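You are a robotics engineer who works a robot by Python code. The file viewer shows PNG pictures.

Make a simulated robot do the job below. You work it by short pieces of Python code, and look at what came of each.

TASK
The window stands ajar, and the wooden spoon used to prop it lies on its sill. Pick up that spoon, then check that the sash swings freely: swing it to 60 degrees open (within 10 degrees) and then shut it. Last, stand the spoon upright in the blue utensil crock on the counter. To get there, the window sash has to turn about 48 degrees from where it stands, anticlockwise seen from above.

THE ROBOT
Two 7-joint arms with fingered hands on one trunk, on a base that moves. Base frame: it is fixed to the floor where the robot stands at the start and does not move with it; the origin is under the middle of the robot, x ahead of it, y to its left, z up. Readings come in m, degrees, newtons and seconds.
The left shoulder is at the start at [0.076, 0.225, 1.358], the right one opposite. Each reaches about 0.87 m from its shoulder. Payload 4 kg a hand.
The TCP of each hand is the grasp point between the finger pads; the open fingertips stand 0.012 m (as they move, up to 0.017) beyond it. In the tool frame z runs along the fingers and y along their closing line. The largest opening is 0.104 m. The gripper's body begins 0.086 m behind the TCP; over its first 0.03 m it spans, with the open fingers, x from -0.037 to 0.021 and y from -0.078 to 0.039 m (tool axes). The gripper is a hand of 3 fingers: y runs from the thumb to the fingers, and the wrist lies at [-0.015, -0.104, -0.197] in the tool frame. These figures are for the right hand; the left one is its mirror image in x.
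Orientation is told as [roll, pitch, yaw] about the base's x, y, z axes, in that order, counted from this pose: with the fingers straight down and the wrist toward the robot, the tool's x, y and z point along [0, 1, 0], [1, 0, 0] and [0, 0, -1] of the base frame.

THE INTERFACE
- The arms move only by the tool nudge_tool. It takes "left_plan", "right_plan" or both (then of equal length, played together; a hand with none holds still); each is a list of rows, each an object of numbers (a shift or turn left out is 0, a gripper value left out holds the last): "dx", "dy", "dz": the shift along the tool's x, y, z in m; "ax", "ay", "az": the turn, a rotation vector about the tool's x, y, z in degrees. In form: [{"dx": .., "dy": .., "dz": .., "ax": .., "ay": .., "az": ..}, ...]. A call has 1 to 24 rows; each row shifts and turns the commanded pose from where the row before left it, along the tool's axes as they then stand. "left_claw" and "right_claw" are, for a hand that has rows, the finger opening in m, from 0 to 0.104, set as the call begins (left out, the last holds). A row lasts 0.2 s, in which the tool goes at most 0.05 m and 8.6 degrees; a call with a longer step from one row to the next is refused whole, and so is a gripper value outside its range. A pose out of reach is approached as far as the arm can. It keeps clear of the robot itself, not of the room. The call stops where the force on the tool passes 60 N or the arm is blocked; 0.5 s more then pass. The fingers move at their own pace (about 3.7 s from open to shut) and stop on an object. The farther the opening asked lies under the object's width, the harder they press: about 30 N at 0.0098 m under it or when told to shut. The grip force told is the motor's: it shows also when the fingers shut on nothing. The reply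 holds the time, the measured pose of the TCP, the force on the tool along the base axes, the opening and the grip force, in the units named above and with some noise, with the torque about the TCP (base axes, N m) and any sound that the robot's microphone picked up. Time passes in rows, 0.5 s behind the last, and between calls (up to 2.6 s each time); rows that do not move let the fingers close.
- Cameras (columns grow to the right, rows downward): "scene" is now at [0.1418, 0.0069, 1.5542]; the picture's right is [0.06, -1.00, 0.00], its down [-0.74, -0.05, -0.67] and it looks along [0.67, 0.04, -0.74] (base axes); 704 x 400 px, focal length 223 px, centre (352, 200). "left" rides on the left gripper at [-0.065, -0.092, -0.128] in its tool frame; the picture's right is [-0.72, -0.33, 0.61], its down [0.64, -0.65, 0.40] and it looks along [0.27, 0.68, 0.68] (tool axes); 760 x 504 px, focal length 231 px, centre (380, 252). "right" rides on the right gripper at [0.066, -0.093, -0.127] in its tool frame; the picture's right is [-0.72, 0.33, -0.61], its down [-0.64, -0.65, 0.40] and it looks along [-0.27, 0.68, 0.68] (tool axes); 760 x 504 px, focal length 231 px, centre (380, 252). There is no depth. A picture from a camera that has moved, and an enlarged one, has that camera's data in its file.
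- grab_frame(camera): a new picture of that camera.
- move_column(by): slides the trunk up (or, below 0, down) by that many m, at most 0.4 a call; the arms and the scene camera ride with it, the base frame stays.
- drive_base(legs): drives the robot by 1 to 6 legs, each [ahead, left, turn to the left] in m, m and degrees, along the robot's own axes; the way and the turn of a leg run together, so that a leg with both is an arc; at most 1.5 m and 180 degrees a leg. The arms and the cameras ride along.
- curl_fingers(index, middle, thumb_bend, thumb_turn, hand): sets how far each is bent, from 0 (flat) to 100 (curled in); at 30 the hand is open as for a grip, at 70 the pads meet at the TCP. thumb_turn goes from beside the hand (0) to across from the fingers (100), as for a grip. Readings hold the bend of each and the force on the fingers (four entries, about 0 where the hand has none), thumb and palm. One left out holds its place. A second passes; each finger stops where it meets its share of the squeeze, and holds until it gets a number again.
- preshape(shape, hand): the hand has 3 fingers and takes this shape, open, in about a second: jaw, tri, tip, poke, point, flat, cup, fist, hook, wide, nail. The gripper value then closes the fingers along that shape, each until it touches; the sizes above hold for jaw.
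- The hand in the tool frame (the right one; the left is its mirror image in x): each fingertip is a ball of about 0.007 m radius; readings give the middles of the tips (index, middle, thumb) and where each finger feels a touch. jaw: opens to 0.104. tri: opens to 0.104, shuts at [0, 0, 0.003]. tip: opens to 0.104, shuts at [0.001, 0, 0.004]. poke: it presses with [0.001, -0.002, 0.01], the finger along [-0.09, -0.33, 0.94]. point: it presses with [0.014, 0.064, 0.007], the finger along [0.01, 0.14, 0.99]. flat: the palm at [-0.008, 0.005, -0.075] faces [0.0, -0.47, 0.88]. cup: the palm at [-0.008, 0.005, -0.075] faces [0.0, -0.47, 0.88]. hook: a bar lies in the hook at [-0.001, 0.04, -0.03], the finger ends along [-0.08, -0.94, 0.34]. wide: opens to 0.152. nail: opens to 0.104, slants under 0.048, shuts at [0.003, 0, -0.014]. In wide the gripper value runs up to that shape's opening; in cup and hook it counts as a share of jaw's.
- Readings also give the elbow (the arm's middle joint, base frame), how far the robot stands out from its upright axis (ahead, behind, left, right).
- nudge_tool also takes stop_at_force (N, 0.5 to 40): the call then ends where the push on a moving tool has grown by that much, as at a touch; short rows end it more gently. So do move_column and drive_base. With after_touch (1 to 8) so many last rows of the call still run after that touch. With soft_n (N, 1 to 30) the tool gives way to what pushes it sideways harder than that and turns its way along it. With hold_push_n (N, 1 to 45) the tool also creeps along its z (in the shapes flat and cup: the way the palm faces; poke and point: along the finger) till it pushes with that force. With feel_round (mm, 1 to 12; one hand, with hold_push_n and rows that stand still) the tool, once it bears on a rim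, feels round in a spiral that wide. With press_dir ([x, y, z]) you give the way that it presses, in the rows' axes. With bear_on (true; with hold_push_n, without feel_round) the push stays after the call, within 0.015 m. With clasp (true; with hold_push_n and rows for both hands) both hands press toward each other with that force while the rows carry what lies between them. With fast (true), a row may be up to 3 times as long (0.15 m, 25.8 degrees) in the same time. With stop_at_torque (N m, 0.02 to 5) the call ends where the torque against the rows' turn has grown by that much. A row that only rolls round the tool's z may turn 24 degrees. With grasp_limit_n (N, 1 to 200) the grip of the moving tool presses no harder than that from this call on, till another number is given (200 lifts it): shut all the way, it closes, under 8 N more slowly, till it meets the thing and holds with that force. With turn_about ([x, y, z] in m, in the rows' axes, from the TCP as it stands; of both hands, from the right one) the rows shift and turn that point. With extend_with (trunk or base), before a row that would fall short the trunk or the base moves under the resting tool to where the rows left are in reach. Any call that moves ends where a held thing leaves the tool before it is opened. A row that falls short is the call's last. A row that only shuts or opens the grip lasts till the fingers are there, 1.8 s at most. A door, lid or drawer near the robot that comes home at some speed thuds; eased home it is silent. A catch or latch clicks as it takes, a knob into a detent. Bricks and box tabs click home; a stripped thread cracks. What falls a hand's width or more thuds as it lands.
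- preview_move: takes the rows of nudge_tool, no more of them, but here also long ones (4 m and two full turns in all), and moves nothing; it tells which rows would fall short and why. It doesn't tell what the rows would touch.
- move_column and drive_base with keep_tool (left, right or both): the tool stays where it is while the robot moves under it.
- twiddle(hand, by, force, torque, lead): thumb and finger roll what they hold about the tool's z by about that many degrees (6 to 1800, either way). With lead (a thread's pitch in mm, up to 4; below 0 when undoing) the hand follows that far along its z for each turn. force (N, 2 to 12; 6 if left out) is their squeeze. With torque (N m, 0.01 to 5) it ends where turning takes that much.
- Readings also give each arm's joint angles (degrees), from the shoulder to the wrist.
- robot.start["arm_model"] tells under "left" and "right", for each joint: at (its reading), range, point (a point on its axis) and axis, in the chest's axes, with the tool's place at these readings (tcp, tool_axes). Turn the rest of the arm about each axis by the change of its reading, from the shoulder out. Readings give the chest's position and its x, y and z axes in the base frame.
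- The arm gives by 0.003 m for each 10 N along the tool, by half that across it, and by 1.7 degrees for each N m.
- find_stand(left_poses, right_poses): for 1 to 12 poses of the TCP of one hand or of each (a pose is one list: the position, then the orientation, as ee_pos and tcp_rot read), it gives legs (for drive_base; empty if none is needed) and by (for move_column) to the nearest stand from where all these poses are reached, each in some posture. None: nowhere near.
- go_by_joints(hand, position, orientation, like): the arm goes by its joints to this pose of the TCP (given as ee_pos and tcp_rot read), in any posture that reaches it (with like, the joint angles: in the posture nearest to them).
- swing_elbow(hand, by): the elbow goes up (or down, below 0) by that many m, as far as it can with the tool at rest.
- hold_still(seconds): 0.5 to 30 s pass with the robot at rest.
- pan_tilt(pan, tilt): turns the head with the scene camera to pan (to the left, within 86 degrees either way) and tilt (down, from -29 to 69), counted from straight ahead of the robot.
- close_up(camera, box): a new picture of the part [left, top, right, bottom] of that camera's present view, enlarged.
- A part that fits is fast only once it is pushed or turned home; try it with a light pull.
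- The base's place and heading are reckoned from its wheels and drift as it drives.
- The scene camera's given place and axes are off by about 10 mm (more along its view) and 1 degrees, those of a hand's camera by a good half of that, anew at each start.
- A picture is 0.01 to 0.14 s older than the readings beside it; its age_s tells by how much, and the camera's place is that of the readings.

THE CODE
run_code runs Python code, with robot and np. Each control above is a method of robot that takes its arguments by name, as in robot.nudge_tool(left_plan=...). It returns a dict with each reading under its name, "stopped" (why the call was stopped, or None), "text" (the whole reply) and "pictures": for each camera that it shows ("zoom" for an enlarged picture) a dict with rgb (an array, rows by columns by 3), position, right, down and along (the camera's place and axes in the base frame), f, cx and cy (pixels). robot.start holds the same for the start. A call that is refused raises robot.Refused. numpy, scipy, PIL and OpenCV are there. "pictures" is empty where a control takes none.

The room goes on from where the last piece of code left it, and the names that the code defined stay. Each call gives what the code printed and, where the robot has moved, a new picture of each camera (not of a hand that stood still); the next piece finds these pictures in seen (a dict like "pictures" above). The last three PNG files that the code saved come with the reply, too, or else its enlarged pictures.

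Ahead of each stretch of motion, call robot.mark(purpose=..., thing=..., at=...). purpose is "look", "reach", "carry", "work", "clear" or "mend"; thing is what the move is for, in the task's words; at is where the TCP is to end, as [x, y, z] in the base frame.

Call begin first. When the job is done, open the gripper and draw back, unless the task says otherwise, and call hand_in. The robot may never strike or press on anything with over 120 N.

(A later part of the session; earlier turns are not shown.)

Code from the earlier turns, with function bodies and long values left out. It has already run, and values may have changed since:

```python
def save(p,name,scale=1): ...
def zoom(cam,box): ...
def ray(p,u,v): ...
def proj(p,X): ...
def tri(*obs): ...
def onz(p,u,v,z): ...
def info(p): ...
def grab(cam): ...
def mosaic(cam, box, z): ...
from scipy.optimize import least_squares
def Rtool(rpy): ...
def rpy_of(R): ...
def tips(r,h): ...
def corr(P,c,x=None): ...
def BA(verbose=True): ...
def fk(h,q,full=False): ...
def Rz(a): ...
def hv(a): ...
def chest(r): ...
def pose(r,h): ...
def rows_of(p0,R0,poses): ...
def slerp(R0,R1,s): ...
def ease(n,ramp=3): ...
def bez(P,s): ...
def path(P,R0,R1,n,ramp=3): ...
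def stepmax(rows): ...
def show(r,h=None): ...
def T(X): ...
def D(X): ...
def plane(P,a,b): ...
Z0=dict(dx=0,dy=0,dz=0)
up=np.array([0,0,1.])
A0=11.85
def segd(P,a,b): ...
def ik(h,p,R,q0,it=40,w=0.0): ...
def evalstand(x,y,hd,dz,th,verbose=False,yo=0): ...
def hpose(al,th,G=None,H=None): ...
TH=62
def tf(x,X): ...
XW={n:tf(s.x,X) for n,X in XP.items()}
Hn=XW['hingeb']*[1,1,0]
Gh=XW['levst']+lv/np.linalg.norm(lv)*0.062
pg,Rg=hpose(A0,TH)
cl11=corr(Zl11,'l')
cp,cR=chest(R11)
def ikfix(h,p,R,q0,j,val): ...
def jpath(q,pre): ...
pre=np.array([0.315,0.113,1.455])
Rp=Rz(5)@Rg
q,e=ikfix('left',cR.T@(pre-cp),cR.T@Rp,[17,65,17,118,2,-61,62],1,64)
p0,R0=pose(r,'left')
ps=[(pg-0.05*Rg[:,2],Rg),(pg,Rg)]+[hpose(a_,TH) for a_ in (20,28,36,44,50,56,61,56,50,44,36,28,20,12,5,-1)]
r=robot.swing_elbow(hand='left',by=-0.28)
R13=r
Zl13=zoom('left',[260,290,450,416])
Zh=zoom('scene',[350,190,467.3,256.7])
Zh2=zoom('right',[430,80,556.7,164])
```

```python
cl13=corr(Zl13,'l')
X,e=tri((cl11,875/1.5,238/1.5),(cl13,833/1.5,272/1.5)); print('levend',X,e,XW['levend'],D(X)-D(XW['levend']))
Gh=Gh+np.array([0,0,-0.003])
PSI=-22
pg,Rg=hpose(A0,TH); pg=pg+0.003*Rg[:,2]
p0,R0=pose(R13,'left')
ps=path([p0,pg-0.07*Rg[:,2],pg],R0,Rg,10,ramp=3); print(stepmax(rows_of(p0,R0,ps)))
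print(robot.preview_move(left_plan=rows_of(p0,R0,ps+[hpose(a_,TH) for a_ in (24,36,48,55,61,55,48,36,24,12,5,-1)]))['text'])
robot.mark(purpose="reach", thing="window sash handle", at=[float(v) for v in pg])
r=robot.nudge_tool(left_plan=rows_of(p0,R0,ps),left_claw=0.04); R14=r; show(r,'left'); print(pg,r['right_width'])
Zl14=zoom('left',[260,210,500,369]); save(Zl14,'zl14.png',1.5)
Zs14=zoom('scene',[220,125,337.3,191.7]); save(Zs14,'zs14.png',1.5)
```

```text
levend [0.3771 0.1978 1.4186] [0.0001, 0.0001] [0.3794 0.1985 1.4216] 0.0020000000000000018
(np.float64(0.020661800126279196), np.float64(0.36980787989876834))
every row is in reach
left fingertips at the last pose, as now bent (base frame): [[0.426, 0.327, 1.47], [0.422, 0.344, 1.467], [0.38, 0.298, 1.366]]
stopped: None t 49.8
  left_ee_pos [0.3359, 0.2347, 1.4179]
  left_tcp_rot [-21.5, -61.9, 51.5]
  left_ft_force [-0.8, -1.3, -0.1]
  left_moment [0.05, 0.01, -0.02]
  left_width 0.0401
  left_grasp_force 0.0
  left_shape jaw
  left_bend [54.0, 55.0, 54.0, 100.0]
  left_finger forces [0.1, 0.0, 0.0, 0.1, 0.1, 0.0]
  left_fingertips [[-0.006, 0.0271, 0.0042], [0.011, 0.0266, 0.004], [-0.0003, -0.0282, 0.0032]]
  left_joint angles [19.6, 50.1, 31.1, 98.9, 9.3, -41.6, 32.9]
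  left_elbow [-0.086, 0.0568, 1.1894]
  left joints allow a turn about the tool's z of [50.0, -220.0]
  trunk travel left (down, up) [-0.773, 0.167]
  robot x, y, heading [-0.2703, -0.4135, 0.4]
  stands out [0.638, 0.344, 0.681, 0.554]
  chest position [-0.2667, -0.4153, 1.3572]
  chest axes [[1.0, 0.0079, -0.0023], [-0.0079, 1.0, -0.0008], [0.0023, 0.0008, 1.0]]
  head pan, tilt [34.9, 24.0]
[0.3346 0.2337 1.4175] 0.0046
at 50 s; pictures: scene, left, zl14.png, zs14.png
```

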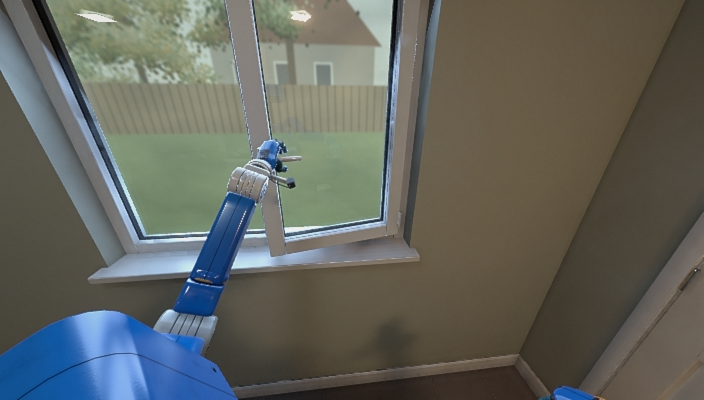

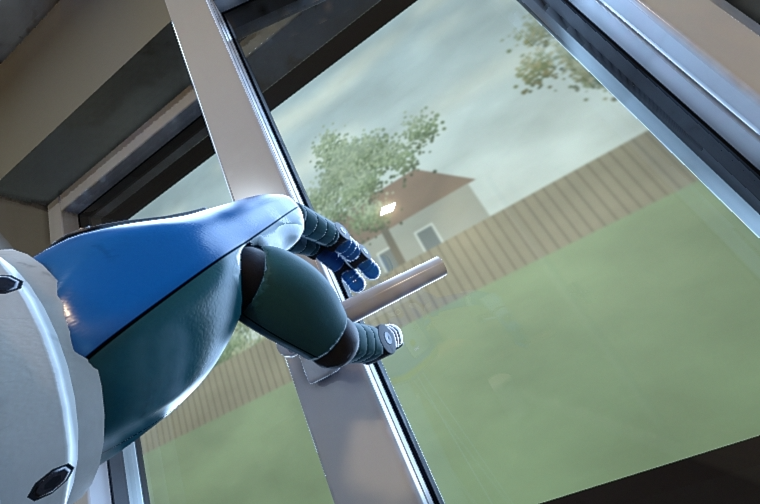

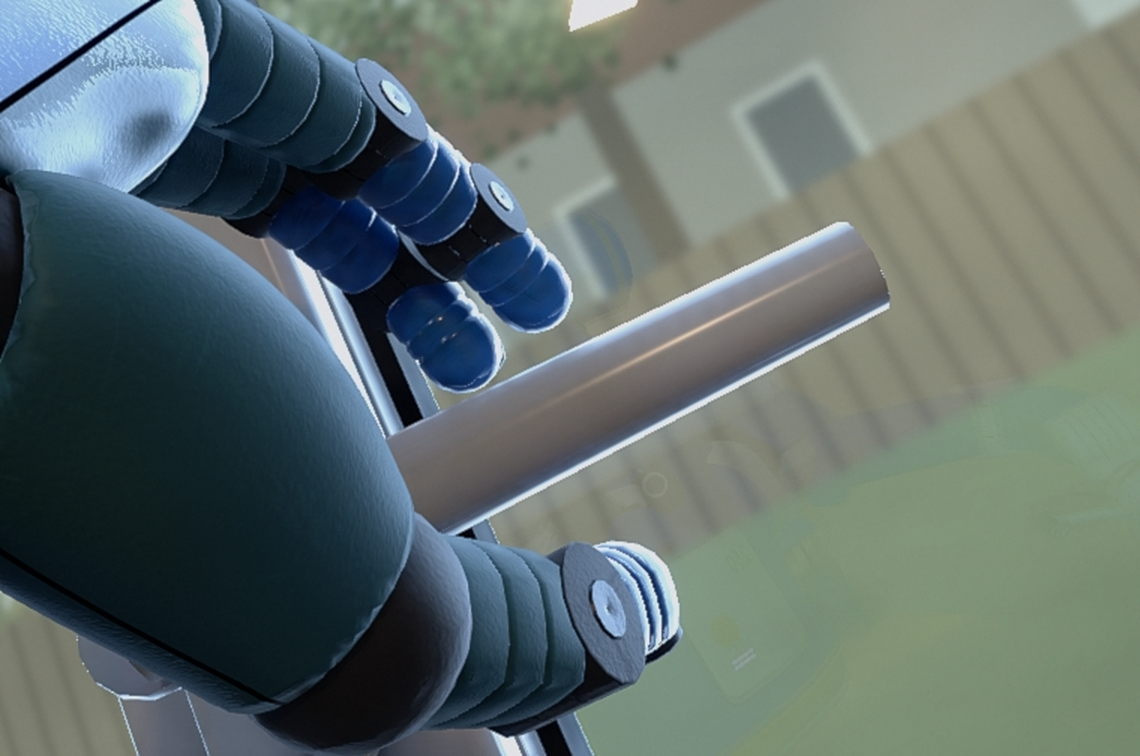

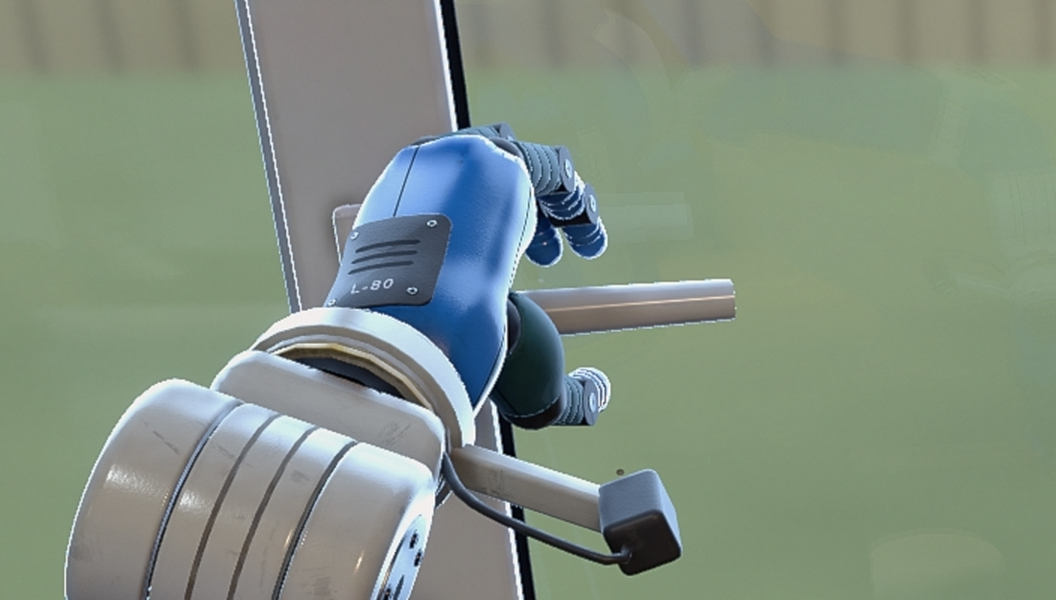

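```python
r=robot.nudge_tool(left_plan=[Z0],left_claw=0.0,grasp_limit_n=20); R15=r; show(r,'left'); print(r['right_width'],r['right_grasp_force'])
pG,RG=pose(R14,'left')
def arc(al): return Hn+Rz(al-A0)@(pG-Hn), Rz(al-A0)@RG
cp,cR=chest(r); q=r['left_joint angles']
for al in list(range(12,62,4))+list(range(56,-2,-4)):
    p,R=arc(al); q,e=ik('left',cR.T@(p-cp),cR.T@R,q); pts=fk('left',q,True)[2]@cR.T+cp
    if al%12==0: print(al,np.round(q),pts[3],min(segd(pts[3]+(pts[5]-pts[3])*s_,Hn,Hn+0.575*hv(130+al)) for s_ in (0,.3,.6,1)))
if r['left_width']>0.008 and r['left_grasp_force']>10:
    robot.mark(purpose="work", thing="window sash", at=[float(v) for v in arc(60)[0]])
    ps=[arc(A0+(35-A0)*s_) for s_ in ease(13,4)]; print(stepmax(rows_of(pG,RG,ps)))
    r=robot.nudge_tool(left_plan=rows_of(pG,RG,ps)); R16=r; show(r,'left'); print(arc(35)[0],r['right_width'])
```

```text
stopped: None t 51.9
  left_ee_pos [0.3365, 0.2373, 1.4141]
  left_tcp_rot [-21.4, -61.7, 51.5]
  left_ft_force [0.9, 1.3, -0.2]
  left_mean force [0.29, 0.42, 0.39]
  left_moment [0.02, -0.06, 0.03]
  left_width 0.0098
  left_grasp_force 20.0
  left_shape jaw
  left_bend [69.0, 71.0, 66.0, 100.0]
  left_finger forces [7.7, 0.8, 0.0, 0.0, 12.1, 0.0]
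  left_fingertips [[-0.006, 0.0107, 0.0025], [0.0115, 0.0049, 0.002], [-0.0013, -0.0103, 0.001]]
  left_touch [[-0.0071, 0.0076, 0.0003], [0.0095, 0.0035, -0.0053], [-0.0009, -0.007, -0.0042]]
  left_joint angles [19.6, 50.0, 31.1, 98.7, 9.3, -41.5, 32.9]
  left_elbow [-0.0845, 0.0563, 1.1848]
  left joints allow a turn about the tool's z of [50.0, -220.0]
  trunk travel left (down, up) [-0.773, 0.167]
  robot x, y, heading [-0.2703, -0.4135, 0.3]
  stands out [0.633, 0.344, 0.676, 0.553]
  chest position [-0.2671, -0.4143, 1.3569]
  chest axes [[1.0, 0.0078, -0.0033], [-0.0078, 1.0, -0.0018], [0.0033, 0.0018, 1.0]]
  head pan, tilt [34.9, 24.0]
0.0046 8.5
12 [ 20.  50.  31.  99.   9. -42.  33.] [-0.083   0.0582  1.1879] 0.24244371347981547
24 [ 22.  38.  26. 120. -17. -64.  38.] [-0.0595  0.0069  1.1436] 0.24245582346470013
36 [ 29.  29.   8. 129. -44. -84.  38.] [-0.0152 -0.0445  1.1343] 0.2291153946967775
48 [  40.   22.  -11.  123.  -71. -100.   36.] [ 0.0384 -0.105   1.151 ] 0.15174965583286504
60 [  52.   12.  -22.  104.  -90. -112.   37.] [ 0.0821 -0.1775  1.1869] 0.09504896307293068
48 [  40.   22.  -11.  123.  -71. -100.   36.] [ 0.0385 -0.1041  1.1514] 0.15108599039382628
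36 [ 29.  30.   8. 129. -44. -85.  38.] [-0.0163 -0.0406  1.1361] 0.22791261876713373
24 [ 22.  39.  25. 120. -16. -64.  39.] [-0.0621  0.0108  1.1456] 0.2424528887944542
12 [ 20.  50.  31.  99.   9. -42.  34.] [-0.085   0.0599  1.1893] 0.24246408656580076
0 [27. 76.  3. 63. 56. -9. 19.] [-0.0917  0.1112  1.3133] 0.24244400609327113
(np.float64(0.020295715421625626), np.float64(2.46276595744681))
stopped: None t 54.9
  left_ee_pos [0.2682, 0.061, 1.4125]
  left_tcp_rot [-22.2, -62.2, 75.0]
  left_ft_force [2.6, -0.1, -10.1]
  left_moment [0.15, -0.07, 0.1]
  left_width 0.0056
  left_grasp_force 20.1
  left_shape jaw
  left_bend [71.0, 72.0, 67.0, 100.0]
  left_finger forces [8.0, 0.0, 0.1, 0.0, 19.3, 0.1]
  left_fingertips [[-0.0067, 0.0048, 0.0016], [0.0095, -0.0001, 0.0008], [0.0005, -0.0075, 0.0011]]
  left_touch [[-0.0067, 0.0049, -0.0046], None, [-0.0012, -0.0078, -0.0095]]
  left_joint angles [27.2, 31.0, 9.8, 129.5, -41.7, -82.6, 39.4]
  left_elbow [-0.0269, -0.0356, 1.1361]
  left joints allow a turn about the tool's z of [300.0, -200.0]
  trunk travel left (down, up) [-0.773, 0.167]
  robot x, y, heading [-0.2703, -0.4135, 0.4]
  stands out [0.56, 0.343, 0.495, 0.552]
  chest position [-0.2633, -0.4131, 1.3562]
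  chest axes [[1.0, 0.0079, -0.0058], [-0.0079, 1.0, -0.0025], [0.0058, 0.0025, 1.0]]
  head pan, tilt [34.9, 24.0]
[0.2646 0.0591 1.4179] 0.0051
at 55 s; pictures: scene, left
```

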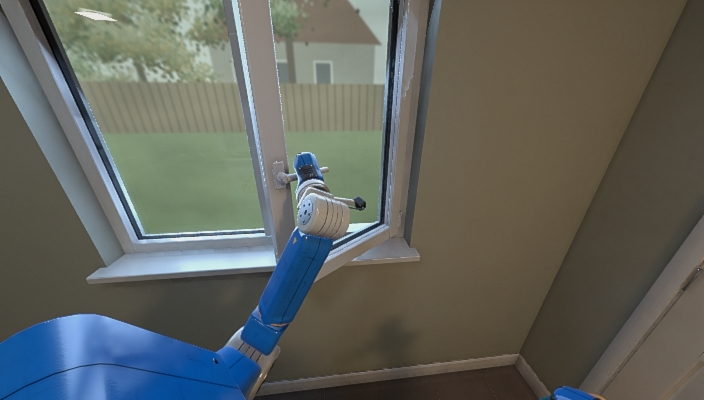

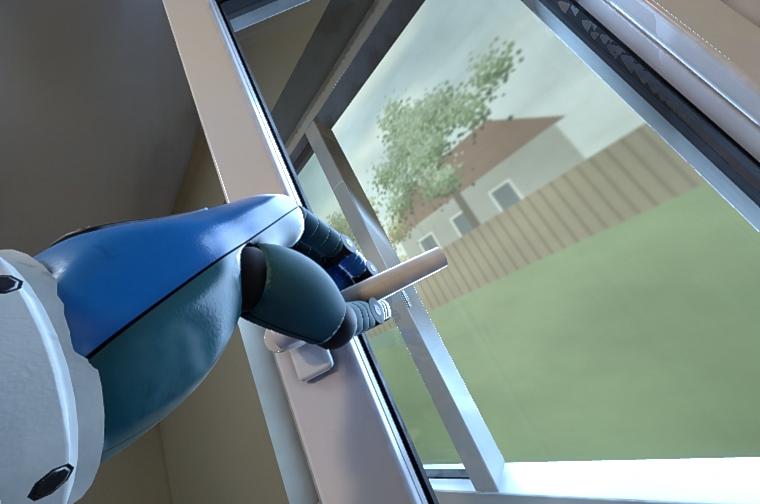

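```python
pc,Rc=arc(35)
def arc2(al,k=1.0,dz=-0.0055,dr=-0.002):
    p,R=arc(al); u=(p-Hn)*[1,1,0]; u/=np.linalg.norm(u); return p+k*(dz*up+dr*u),R
ss=ease(14,4)
ps=[arc2(35+25*s_,min(1,(i+1)/3)) for i,s_ in enumerate(ss)]
pv=robot.preview_move(left_plan=rows_of(pc,Rc,ps))['text']; print(pv)
print(ps[-1][0]+np.array(R16['left_fingertips'])@ps[-1][1].T)
if pv.startswith('every row'):
    robot.mark(purpose="work", thing="window sash", at=[float(v) for v in ps[-1][0]])
    r=robot.nudge_tool(left_plan=rows_of(pc,Rc,ps)); R17=r; show(r,'left'); print(ps[-1][0],r['right_width'])
    MS17=mosaic('scene',[220,100,572,400],3); save(MS17,'ms17.png')
    Rf17=grab('right'); save(Rf17,'rf17.png',1.5)
```

```text
every row is in reach
left fingertips at the last pose, as now bent (base frame): [[0.278, -0.141, 1.416], [0.263, -0.142, 1.41], [0.273, -0.147, 1.404]]
[[ 0.2801 -0.1421  1.4171]
 [ 0.2646 -0.1425  1.4103]
 [ 0.274  -0.1471  1.4052]]
stopped: None t 58.1
  left_ee_pos [0.2763, -0.1442, 1.4096]
  left_tcp_rot [-22.4, -62.0, 100.4]
  left_ft_force [4.1, 0.9, -1.8]
  left_moment [0.12, -0.01, 0.08]
  left_width 0.0028
  left_grasp_force 20.1
  left_shape jaw
  left_bend [71.0, 72.0, 69.0, 100.0]
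  left_finger forces [8.7, 0.0, 0.0, 0.0, 18.3, 0.0]
  left_fingertips [[-0.0052, 0.0054, 0.002], [0.0095, -0.0001, 0.0008], [0.0, -0.0048, 0.0011]]
  left_touch [[-0.0055, 0.0062, -0.0048], None, [-0.0001, -0.0045, -0.0081]]
  left_joint angles [48.8, 6.0, -17.2, 104.3, -95.3, -105.9, 38.7]
  left_elbow [0.0675, -0.2065, 1.1688]
  left joints allow a turn about the tool's z of [130.0, -50.0]
  trunk travel left (down, up) [-0.773, 0.167]
  robot x, y, heading [-0.2703, -0.4135, 0.3]
  stands out [0.604, 0.344, 0.301, 0.555]
  chest position [-0.2633, -0.4164, 1.3569]
  chest axes [[1.0, 0.0078, -0.0054], [-0.0079, 1.0, -0.0004], [0.0054, 0.0004, 1.0]]
  head pan, tilt [34.9, 24.0]
[ 0.2736 -0.1447  1.4124] 0.0057
at 58 s; pictures: scene, left, ms17.png, rf17.png
```

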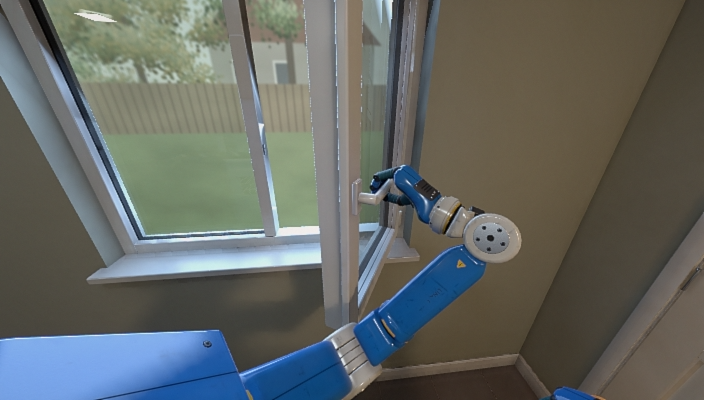

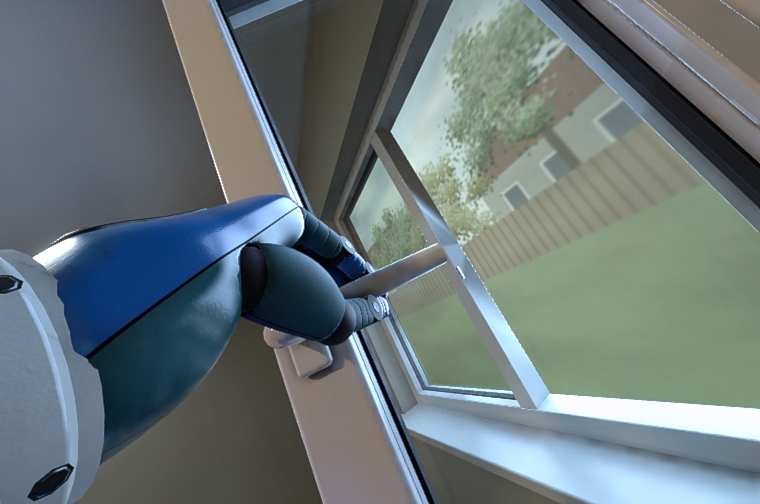

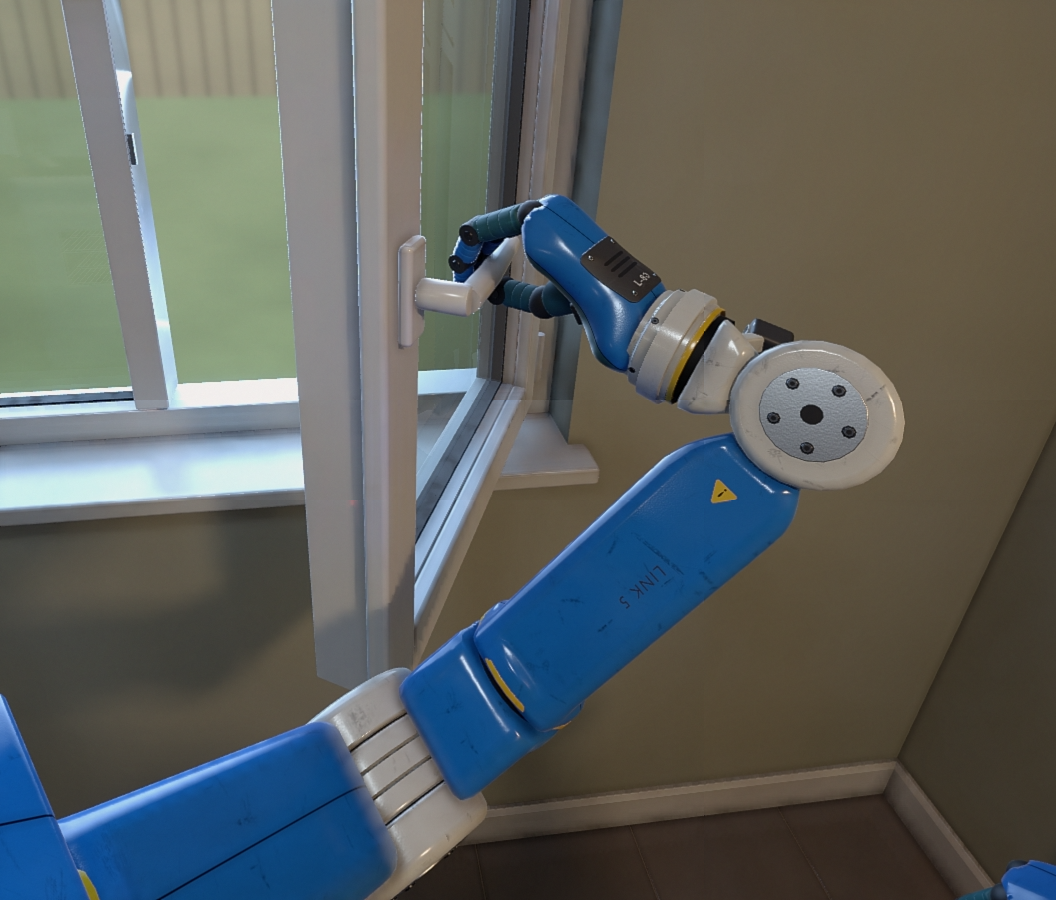

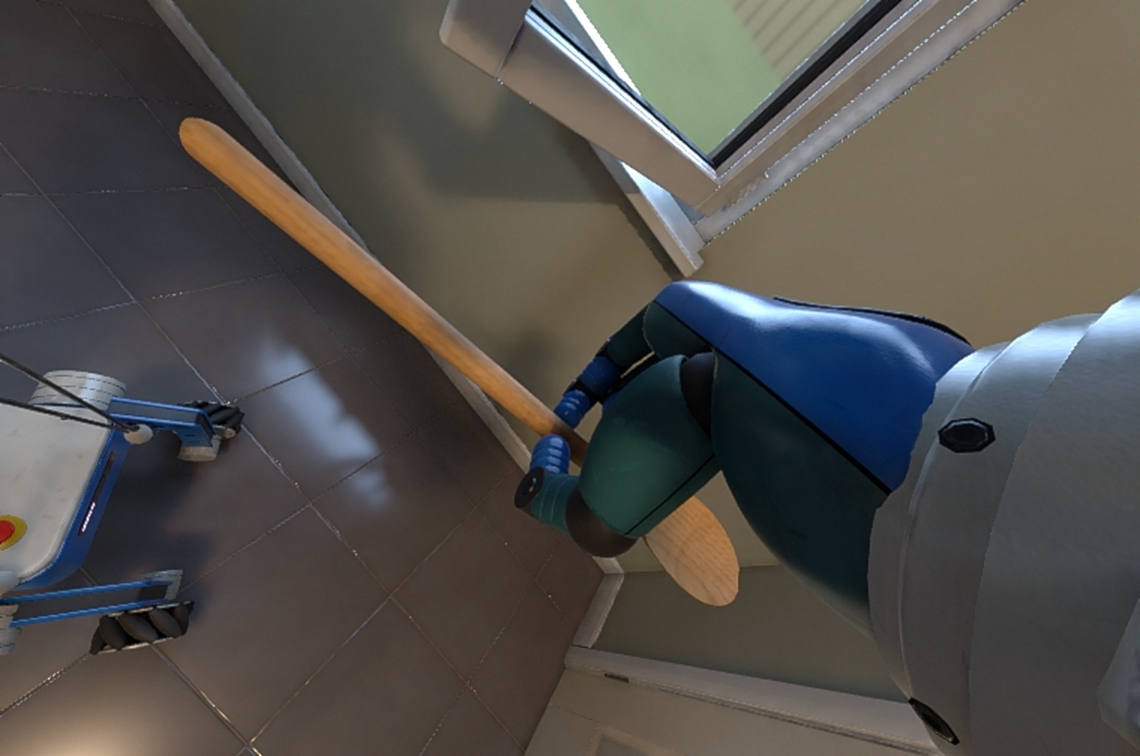

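```python
def sash_angle(P,obs):
    f=lambda x:np.concatenate([proj(P,Hn+Rz(x[0]-A0)@(XW[n]-Hn))-uv for n,uv in obs.items()])
    s=least_squares(f,[30.]); return round(float(s.x[0]),2),np.round(s.fun,1)
a1=sash_angle(corr(MS17,'s'),{'roseTL':(407,243),'roseBL':(407,345)}); a2=sash_angle(corr(Rf17,'r'),{'freeb':(440/1.5,41/1.5),'freejb':(498/1.5,80/1.5)})
print('angle',a1,a2)
for k in ['right_width','right_grasp_force','right_finger forces','right_fingertips','right_touch']: print(k,R17[k])
if abs(a1[0]-60)<5:
    pc,Rc=arc2(60)
    ps=[arc2(60-50*s_,1,dz=-0.0055+0.001*s_,dr=-0.002-0.002*np.sin(np.pi*s_)) for s_ in ease(22,4)]; print(stepmax(rows_of(pc,Rc,ps)))
    pv=robot.preview_move(left_plan=rows_of(pc,Rc,ps))['text']; print(pv)
    if pv.startswith('every row'):
        robot.mark(purpose="work", thing="window sash", at=[float(v) for v in arc2(0)[0]])
        r=robot.nudge_tool(left_plan=rows_of(pc,Rc,ps)); R18=r; show(r); print(ps[-1][0]); pc,Rc=ps[-1]
        MS18=mosaic('scene',[200,110,434.6,276.6],4); save(MS18,'ms17.png')
```

```text
angle (61.76, array([-1. ,  6.5, -1.1,  6.5])) (62.3, array([-1.1,  2.1, -3.6, -0.9]))
right_width 0.0057
right_grasp_force 8.8
right_finger forces [8.5, 0.0, 0.0, 0.1, 8.5, 0.0]
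right_fingertips [[0.0046, 0.0081, -0.0145], [-0.0095, -0.0036, -0.059], [0.0033, -0.0123, -0.0148]]
right_touch [[0.0042, 0.003, -0.0145], None, [0.0025, -0.0082, -0.0148]]
(np.float64(0.0222589919939482), np.float64(2.7173913043478297))
every row is in reach
left fingertips at the last pose, as now bent (base frame): [[0.351, 0.244, 1.418], [0.342, 0.255, 1.411], [0.345, 0.245, 1.408]]
stopped: None t 63.0
  left_ee_pos [0.3465, 0.2503, 1.4095]
  left_tcp_rot [-22.0, -62.2, 49.8]
  left_ft_force [-1.5, 1.2, -2.4]
  left_moment [-0.01, -0.15, -0.01]
  left_width 0.003
  left_grasp_force 20.0
  left_shape jaw
  left_bend [72.0, 72.0, 69.0, 100.0]
  left_finger forces [1.1, 0.1, 0.0, 0.1, 21.2, 0.1]
  left_fingertips [[-0.0045, 0.0039, 0.0009], [0.0095, -0.0001, 0.0008], [0.0018, -0.0048, 0.0008]]
  left_touch [[-0.007, 0.0079, -0.0123], None, [0.0028, -0.0032, -0.0057]]
  left_joint angles [21.6, 49.0, 32.5, 94.4, 14.5, -37.6, 26.0]
  left_elbow [-0.0783, 0.0545, 1.1892]
  right_ee_pos [0.2212, -0.5418, 1.0597]
  right_tcp_rot [-0.3, 0.1, 55.6]
  right_ft_force [0.3, 1.0, -0.8]
  right_moment [-0.01, -0.02, -0.03]
  right_width 0.0052
  right_grasp_force 8.7
  right_shape nail
  right_bend [75.0, 100.0, 50.0, 100.0]
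  right_finger forces [8.0, 0.0, 0.0, 0.0, 8.0, 0.1]
  right_fingertips [[0.0046, 0.0081, -0.0145], [-0.0095, -0.0036, -0.059], [0.0033, -0.0123, -0.0148]]
  right_touch [[0.0034, 0.0037, -0.014], None, [0.0032, -0.0079, -0.0147]]
  right_joint angles [45.2, 67.6, -56.1, 120.3, 69.8, -48.5, 6.1]
  right_elbow [-0.0125, -0.8998, 1.2954]
  left joints allow a turn about the tool's z of [330.0, -220.0]
  trunk travel left (down, up) [-0.773, 0.167]
  robot x, y, heading [-0.2703, -0.4135, 0.4]
  stands out [0.639, 0.343, 0.685, 0.552]
  chest position [-0.2663, -0.4122, 1.3564]
  chest axes [[1.0, 0.0079, -0.0029], [-0.0079, 1.0, -0.0031], [0.0029, 0.0031, 1.0]]
  head pan, tilt [34.9, 24.0]
[0.3462 0.2461 1.4134]
at 63 s; pictures: scene, left, ms17.png
```

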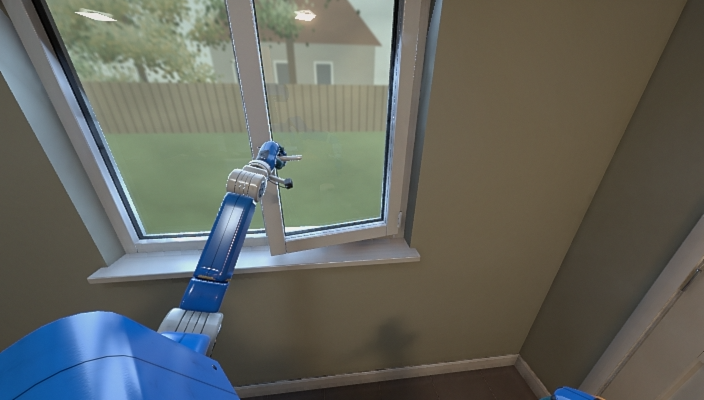

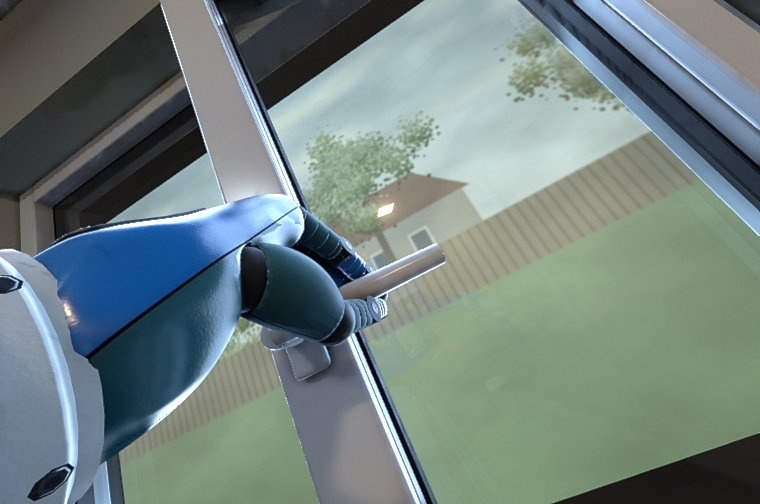

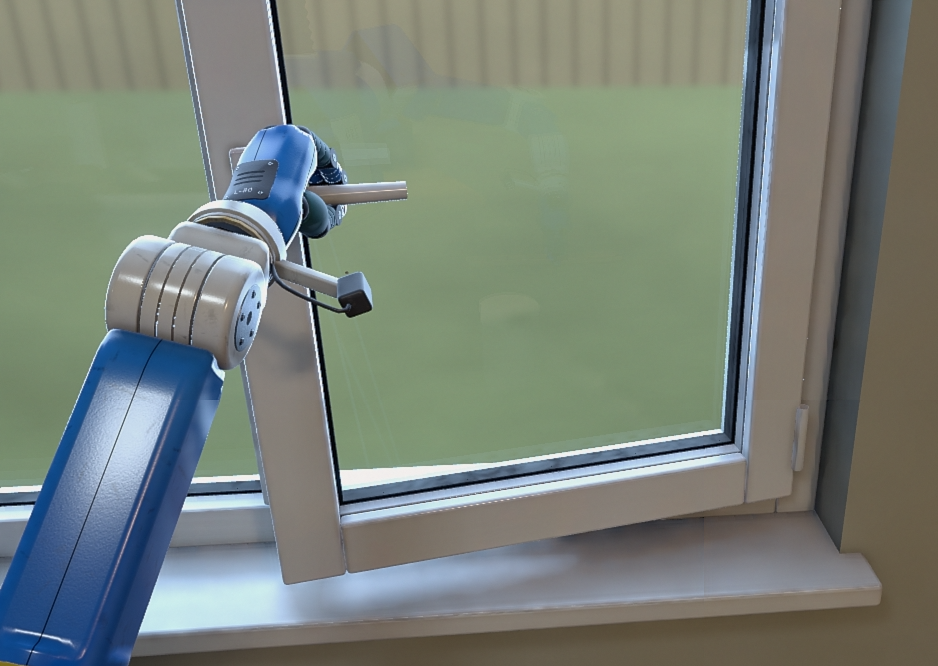

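```python
als=list(np.linspace(9,0,10))+list(np.arange(-0.4,-4.3,-0.35))
ps=[arc2(a_,1,dz=-0.0045) for a_ in als]; print(len(ps))
pv=robot.preview_move(left_plan=rows_of(pc,Rc,ps))['text']; print(pv)
robot.mark(purpose="work", thing="window sash", at=[float(v) for v in arc2(-2)[0]])
r=robot.nudge_tool(left_plan=rows_of(pc,Rc,ps),stop_at_force=10); R19=r; show(r,'left'); print(r['right_width'])
MS19=mosaic('scene',[200,110,434.6,276.6],5); save(MS19,'ms17.png')
Zr19=zoom('right',[310,0,560,190]); save(Zr19,'zr19.png',1.5)
for al in (0,2): print(al,[ (n,proj(corr(MS19,'s'),Hn+Rz(al-A0)@(XW[n]-Hn))) for n in ('freeb','freejb','sashjb')])
```

```text
22
every row is in reach
left fingertips at the last pose, as now bent (base frame): [[0.43, 0.328, 1.417], [0.424, 0.341, 1.411], [0.424, 0.332, 1.408]]
stopped: stopped in row 17 (left hand): the force on the tool changed by as much as was asked; the commanded pose now lies on the row's line, as far along as the tool got t 68.2
  left_ee_pos [0.4133, 0.3205, 1.4087]
  left_tcp_rot [-22.1, -62.4, 38.1]
  left_ft_force [-1.2, -3.1, -0.7]
  left_moment [0.06, -0.13, 0.04]
  left_width 0.0022
  left_grasp_force 20.1
  left_shape jaw
  left_bend [72.0, 72.0, 69.0, 100.0]
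  left_finger forces [1.1, 0.0, 0.0, 0.0, 8.3, 0.0]
  left_fingertips [[-0.0051, 0.0029, 0.0027], [0.0095, -0.0001, 0.0008], [0.0012, -0.0049, 0.0011]]
  left_touch [[-0.0076, 0.0073, -0.0145], None, [-0.0012, -0.0086, -0.0198]]
  left_joint angles [42.0, 88.2, -37.4, 55.8, 78.5, 7.7, 22.9]
  left_elbow [-0.0905, 0.1118, 1.3784]
  left joints allow a turn about the tool's z of [0.0, 0.0]
  trunk travel left (down, up) [-0.775, 0.165]
  robot x, y, heading [-0.2702, -0.4134, 0.3]
  stands out [0.704, 0.344, 0.758, 0.553]
  chest position [-0.2664, -0.414, 1.3588]
  chest axes [[1.0, 0.0078, -0.0027], [-0.0079, 1.0, -0.0018], [0.0027, 0.0019, 1.0]]
  head pan, tilt [34.9, 24.0]
  stopped in row 17 (left hand) the force on the tool changed by as much as was asked; the commanded pose now lies on the row's line, as far along as the tool got
0.0051
0 [('freeb', array([372.2673, 653.4525])), ('freejb', array([439.6459, 649.5996])), ('sashjb', array([928.1695, 621.3623]))]
2 [('freeb', array([367.7407, 666.2395])), ('freejb', array([436.7084, 660.9079])), ('sashjb', array([928.576 , 622.5727]))]
at 68 s; pictures: scene, left, ms17.png, zr19.png
```

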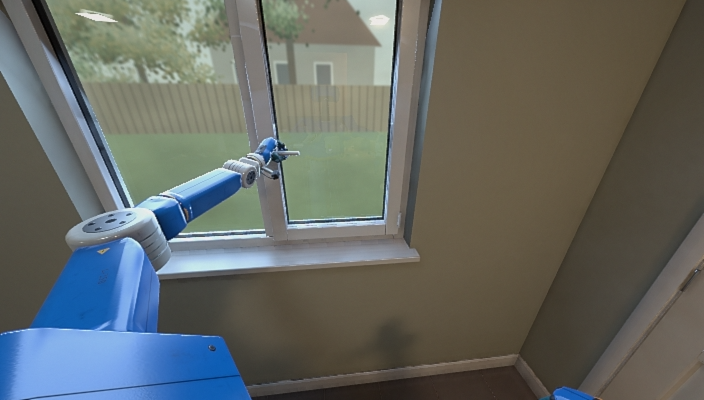

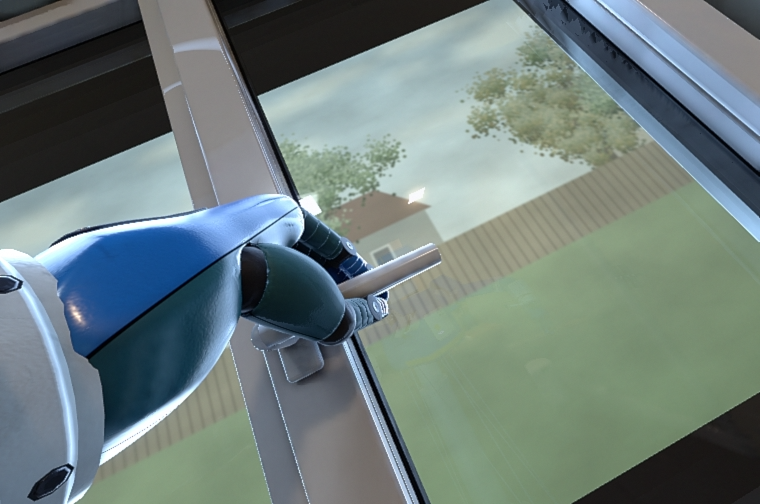

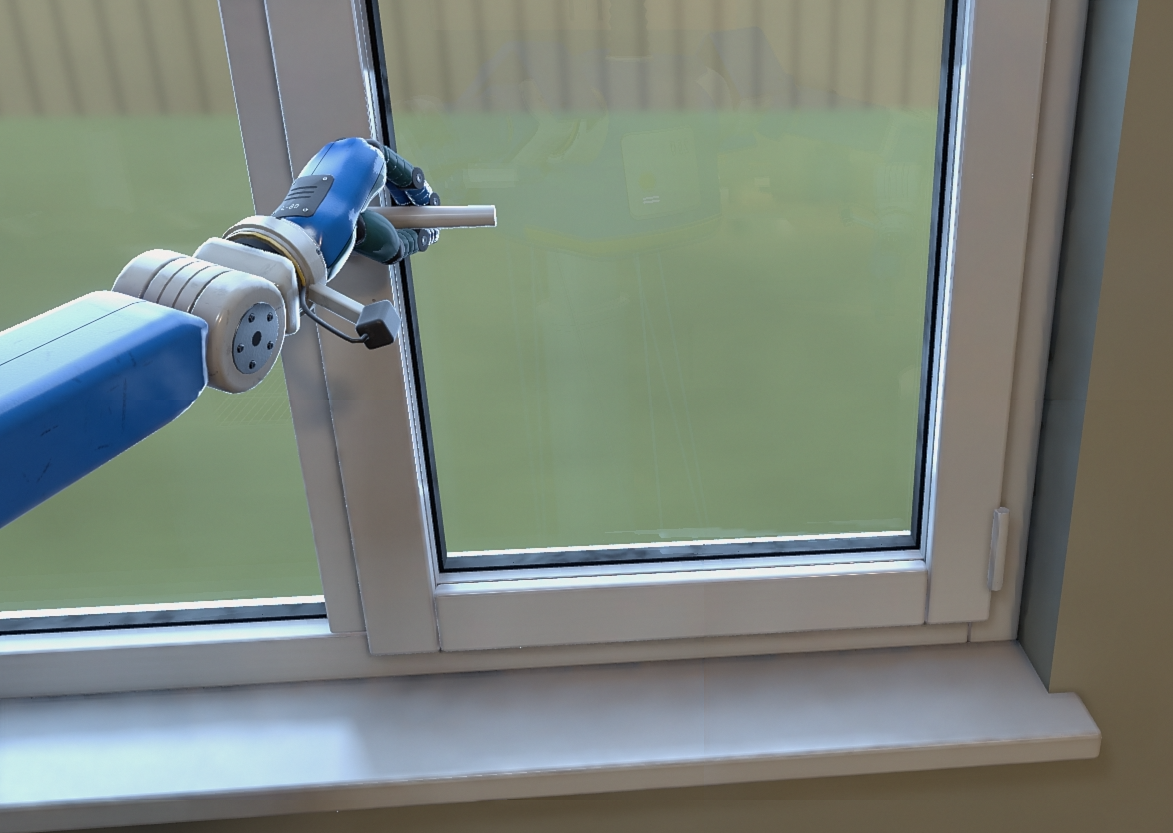

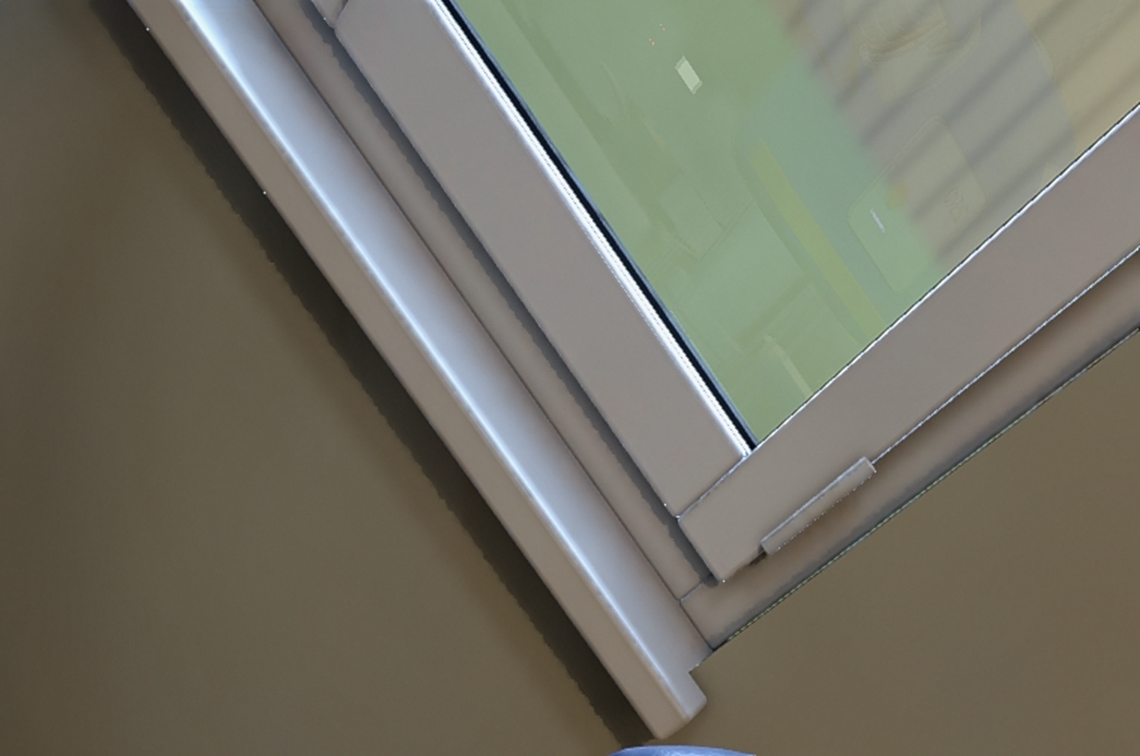

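```python
print(sash_angle(corr(MS19,'s'),{'freeb':(369,655),'freejb':(440,651.5)}))
p0,R0=pose(R19,'left'); cp,cR=chest(R19)
park=np.array([cp[0]+0.47,cp[1]+0.17,1.30]); Rp=Rz(-88)@R0
ss=ease(17,4)
ps=[(bez([p0,p0-0.13*R0[:,2]+0.004*R0[:,1],park+[0,0.2,0.06],park],s_),slerp(R0,Rp,max(0,(s_-0.1)/0.9))) for s_ in ss]
rows=rows_of(p0,R0,ps); print(stepmax(rows))
q=R19['left_joint angles']
for p,R in ps:
    q,e=ik('left',cR.T@(p-cp),cR.T@R,q); pts=fk('left',q,True)[2]
    print(R0.T@(p-p0),np.round(q),round(e,4),pts[3],pts[5])
print(robot.preview_move(left_plan=rows)['text'])
```

```text
(0.35, array([ 2.4,  0.6, -0.9,  0. ]))
(np.float64(0.05757441874007296), np.float64(7.296849087893873))
[-0.0001  0.     -0.0051] [ 41.  88. -37.  56.  79.   8.  22.] 0.0001 [0.1782 0.5281 0.0235] [0.4646 0.6725 0.0442]
[-0.0016 -0.0008 -0.0173] [ 34.  89. -27.  60.  89.   6.  11.] 0.0001 [0.1643 0.5322 0.0187] [0.4539 0.6684 0.0489]
[-0.007  -0.0049 -0.0365] [ 27.  94. -25.  67. 114.   9.  -9.] 0.0002 [0.1403 0.5366 0.0346] [0.437  0.6584 0.0544]
[-0.02   -0.0152 -0.0621] [ 13.  98. -14.  71.  79.  10.  30.] 0.0002 [0.1131 0.5391 0.0469] [0.41   0.6615 0.0584]
[-0.0409 -0.032  -0.0887] [  1. 110. -18.  76.  82.  26.  43.] 0.0 [0.0958 0.5267 0.1045] [0.3845 0.6604 0.0585]
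[-0.0678 -0.0538 -0.1141] [ -8. 123. -26.  81.  91.  43.  48.] 0.0003 [0.1008 0.5005 0.1606] [0.3635 0.6523 0.0547]
[-0.0999 -0.0797 -0.138 ] [ -5. 128. -34.  88.  91.  53.  50.] 0.0 [0.0983 0.487  0.1827] [0.3478 0.6379 0.0476]
[-0.1362 -0.1087 -0.1603] [ -3. 131. -39.  94.  89.  60.  50.] 0.0002 [0.0953 0.4776 0.1961] [0.337  0.6182 0.0377]
[-0.176  -0.1401 -0.1808] [ -2. 133. -40. 100.  86.  65.  49.] 0.0001 [0.0933 0.4718 0.2038] [0.3314 0.5937 0.0255]
[-0.2183 -0.173  -0.1993] [ -2. 133. -39. 106.  83.  68.  47.] 0.0001 [0.0933 0.47   0.206 ] [0.3309 0.5651 0.0116]
[-0.2622 -0.2065 -0.2157] [ -3. 132. -36. 111.  79.  69.  44.] 0.0001 [0.0954 0.4733 0.2016] [ 0.3355  0.5332 -0.0034]
[-0.3068 -0.2398 -0.2296] [ -5. 129. -30. 115.  74.  66.  43.] 0.0002 [0.0996 0.4833 0.1877] [ 0.3451  0.4988 -0.0191]
[-0.3512 -0.2719 -0.2411] [-10. 121. -19. 118.  66.  60.  43.] 0.0 [0.1032 0.5038 0.154 ] [ 0.3598  0.4625 -0.035 ]
[-0.3914 -0.2998 -0.2492] [ -5.  97.  -9. 119.  38.  41.  61.] 0.0 [0.0896 0.5423 0.0362] [ 0.3776  0.4281 -0.0492]
[-0.4197 -0.3187 -0.2536] [  8.  92. -21. 120.  31.  39.  65.] 0.0 [0.1117 0.5423 0.0096] [ 0.393   0.4029 -0.0592]
[-0.4369 -0.3298 -0.2557] [ 15.  89. -26. 119.  26.  39.  68.] 0.0 [ 0.1273  0.5401 -0.0063] [ 0.4038  0.3871 -0.0651]
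[-0.4439 -0.3342 -0.2564] [ 17.  88. -28. 119.  24.  38.  70.] 0.0 [ 0.1341  0.5387 -0.0122] [ 0.4084  0.3807 -0.0675]
every row is in reach
left fingertips at the last pose, as now bent (base frame): [[0.199, -0.251, 1.306], [0.211, -0.244, 1.301], [0.201, -0.246, 1.298]]
at 68 s; pictures: scene
```

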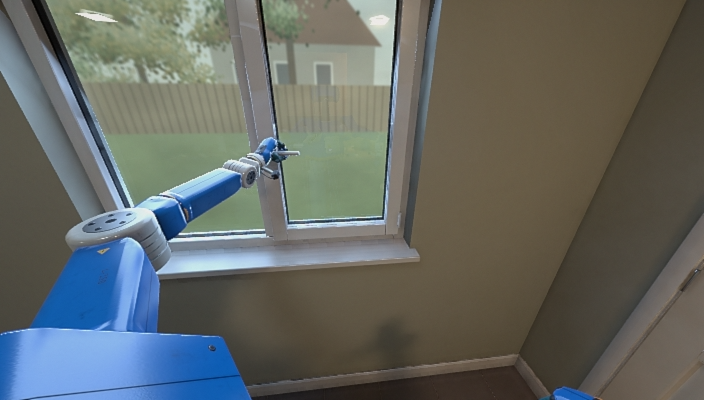

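```python
ss=ease(21,4)
ps=[(bez([p0,p0-0.14*R0[:,2]+0.006*R0[:,1],park+[0,0.2,0.06],park],s_),slerp(R0,Rp,max(0,(s_-0.12)/0.88))) for s_ in ss]
rows=rows_of(p0,R0,ps); print(stepmax(rows))
robot.mark(purpose="clear", thing="window sash handle", at=[float(v) for v in park])
r=robot.nudge_tool(left_plan=[Z0],left_claw=0.05); print(r['stopped'],r['left_width'],r['left_finger forces'],r['left_ft_force'],r['left_ee_pos'])
if r['left_width']>0.04:
    r=robot.nudge_tool(left_plan=rows); R20=r; show(r)
    MS20=mosaic('scene',[200,110,434.6,276.6],5); save(MS20,'ms17.png')
```

```text
(np.float64(0.04430973124241391), np.float64(5.747126436781638))
None 0.0488 [0.0, 0.0, 0.0, 0.0, 0.0, 0.0] [-0.2, 0.4, 0.4] [0.4127, 0.3176, 1.4103]
stopped: None t 75.7
  left_ee_pos [0.2, -0.2475, 1.3028]
  left_tcp_rot [-22.6, -62.2, -49.4]
  left_ft_force [-0.7, 0.5, 0.9]
  left_moment [-0.01, 0.0, 0.01]
  left_width 0.0488
  left_grasp_force 0.0
  left_shape jaw
  left_bend [51.0, 51.0, 51.0, 100.0]
  left_finger forces [0.0, 0.1, 0.0, 0.0, 0.1, 0.0]
  left_fingertips [[-0.0065, 0.0308, 0.0042], [0.011, 0.0323, 0.0042], [-0.0001, -0.0325, 0.0031]]
  left_joint angles [20.6, 90.9, -32.9, 120.4, 30.3, 39.1, 64.5]
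  left_elbow [-0.1391, 0.126, 1.3676]
  right_ee_pos [0.222, -0.5434, 1.0606]
  right_tcp_rot [-0.2, 0.0, 55.6]
  right_ft_force [-0.3, 0.0, 0.2]
  right_moment [0.03, 0.03, 0.0]
  right_width 0.0051
  right_grasp_force 9.1
  right_shape nail
  right_bend [75.0, 100.0, 50.0, 100.0]
  right_finger forces [8.5, 0.0, 0.0, 0.0, 8.5, 0.1]
  right_fingertips [[0.0046, 0.0081, -0.0145], [-0.0095, -0.0036, -0.059], [0.0033, -0.0123, -0.0148]]
  right_touch [[0.0035, 0.0043, -0.014], None, [0.0035, -0.0076, -0.0149]]
  right_joint angles [44.9, 67.2, -56.0, 120.1, 69.4, -48.6, 6.1]
  right_elbow [-0.0125, -0.8991, 1.293]
  left joints allow a turn about the tool's z of [360.0, -40.0]
  trunk travel left (down, up) [-0.775, 0.165]
  robot x, y, heading [-0.2703, -0.4135, 0.3]
  stands out [0.533, 0.344, 0.61, 0.554]
  chest position [-0.268, -0.4152, 1.3592]
  chest axes [[1.0, 0.0078, -0.0021], [-0.0078, 1.0, -0.0005], [0.0021, 0.0005, 1.0]]
  head pan, tilt [34.9, 24.0]
at 76 s; pictures: scene, left, ms17.png
```

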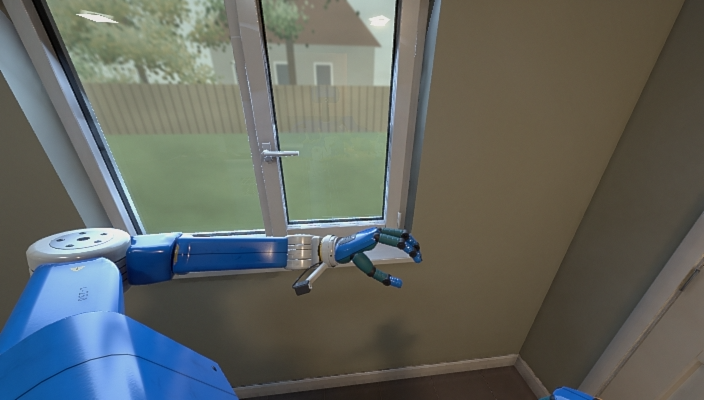

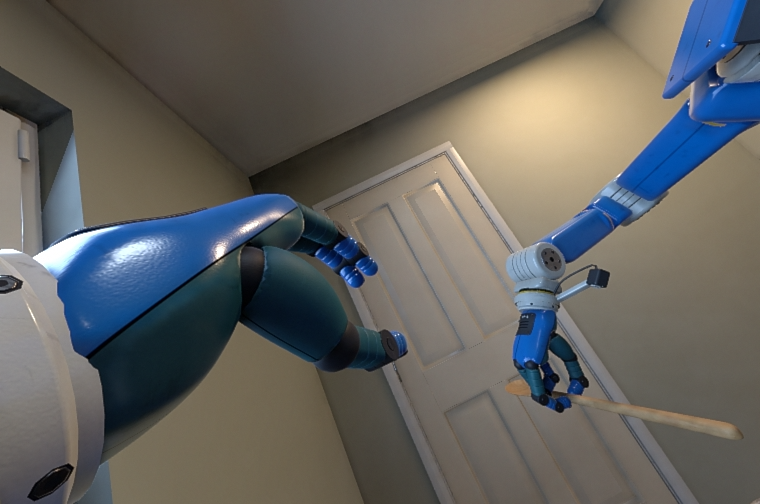

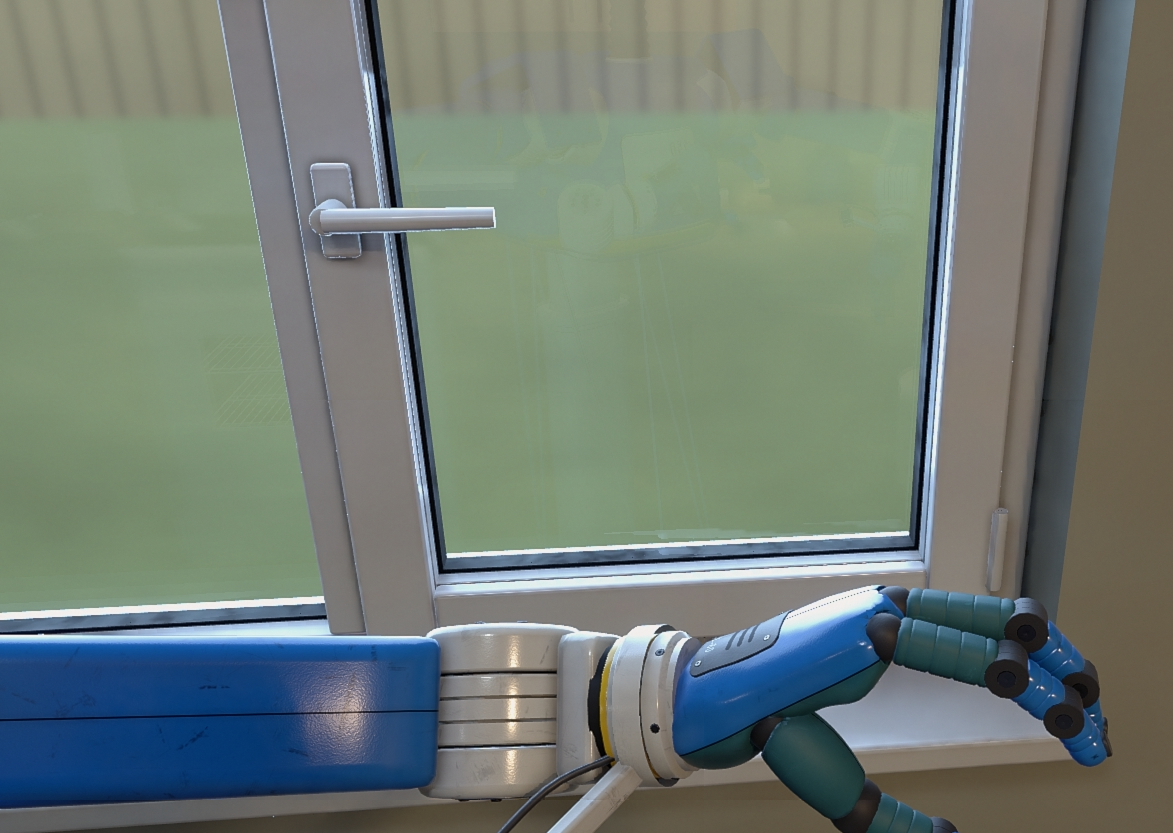

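```python
robot.mark(purpose="look", thing="blue utensil crock", at=[float(v) for v in R20['right_ee_pos']])
r=robot.pan_tilt(pan=-86,tilt=30); R21=r
MS21=mosaic('scene',[352,66,704,400],3); save(MS21,'ms21.png')
c=proj(corr(MS21,'s'),[-0.97,-1.86,1.08])/3+[352,66]; print(c)
CZ21=zoom('scene',[c[0]-70,c[1]-40,c[0]+70,c[1]+40]); save(CZ21,'cz21.png',1.5)
SP21=zoom('left',[490,310,760,489]); save(SP21,'sp21.png',1.5)
```

```text
[488.4069 168.3325]
at 78 s; pictures: scene, ms21.png, cz21.png, sp21.png
```

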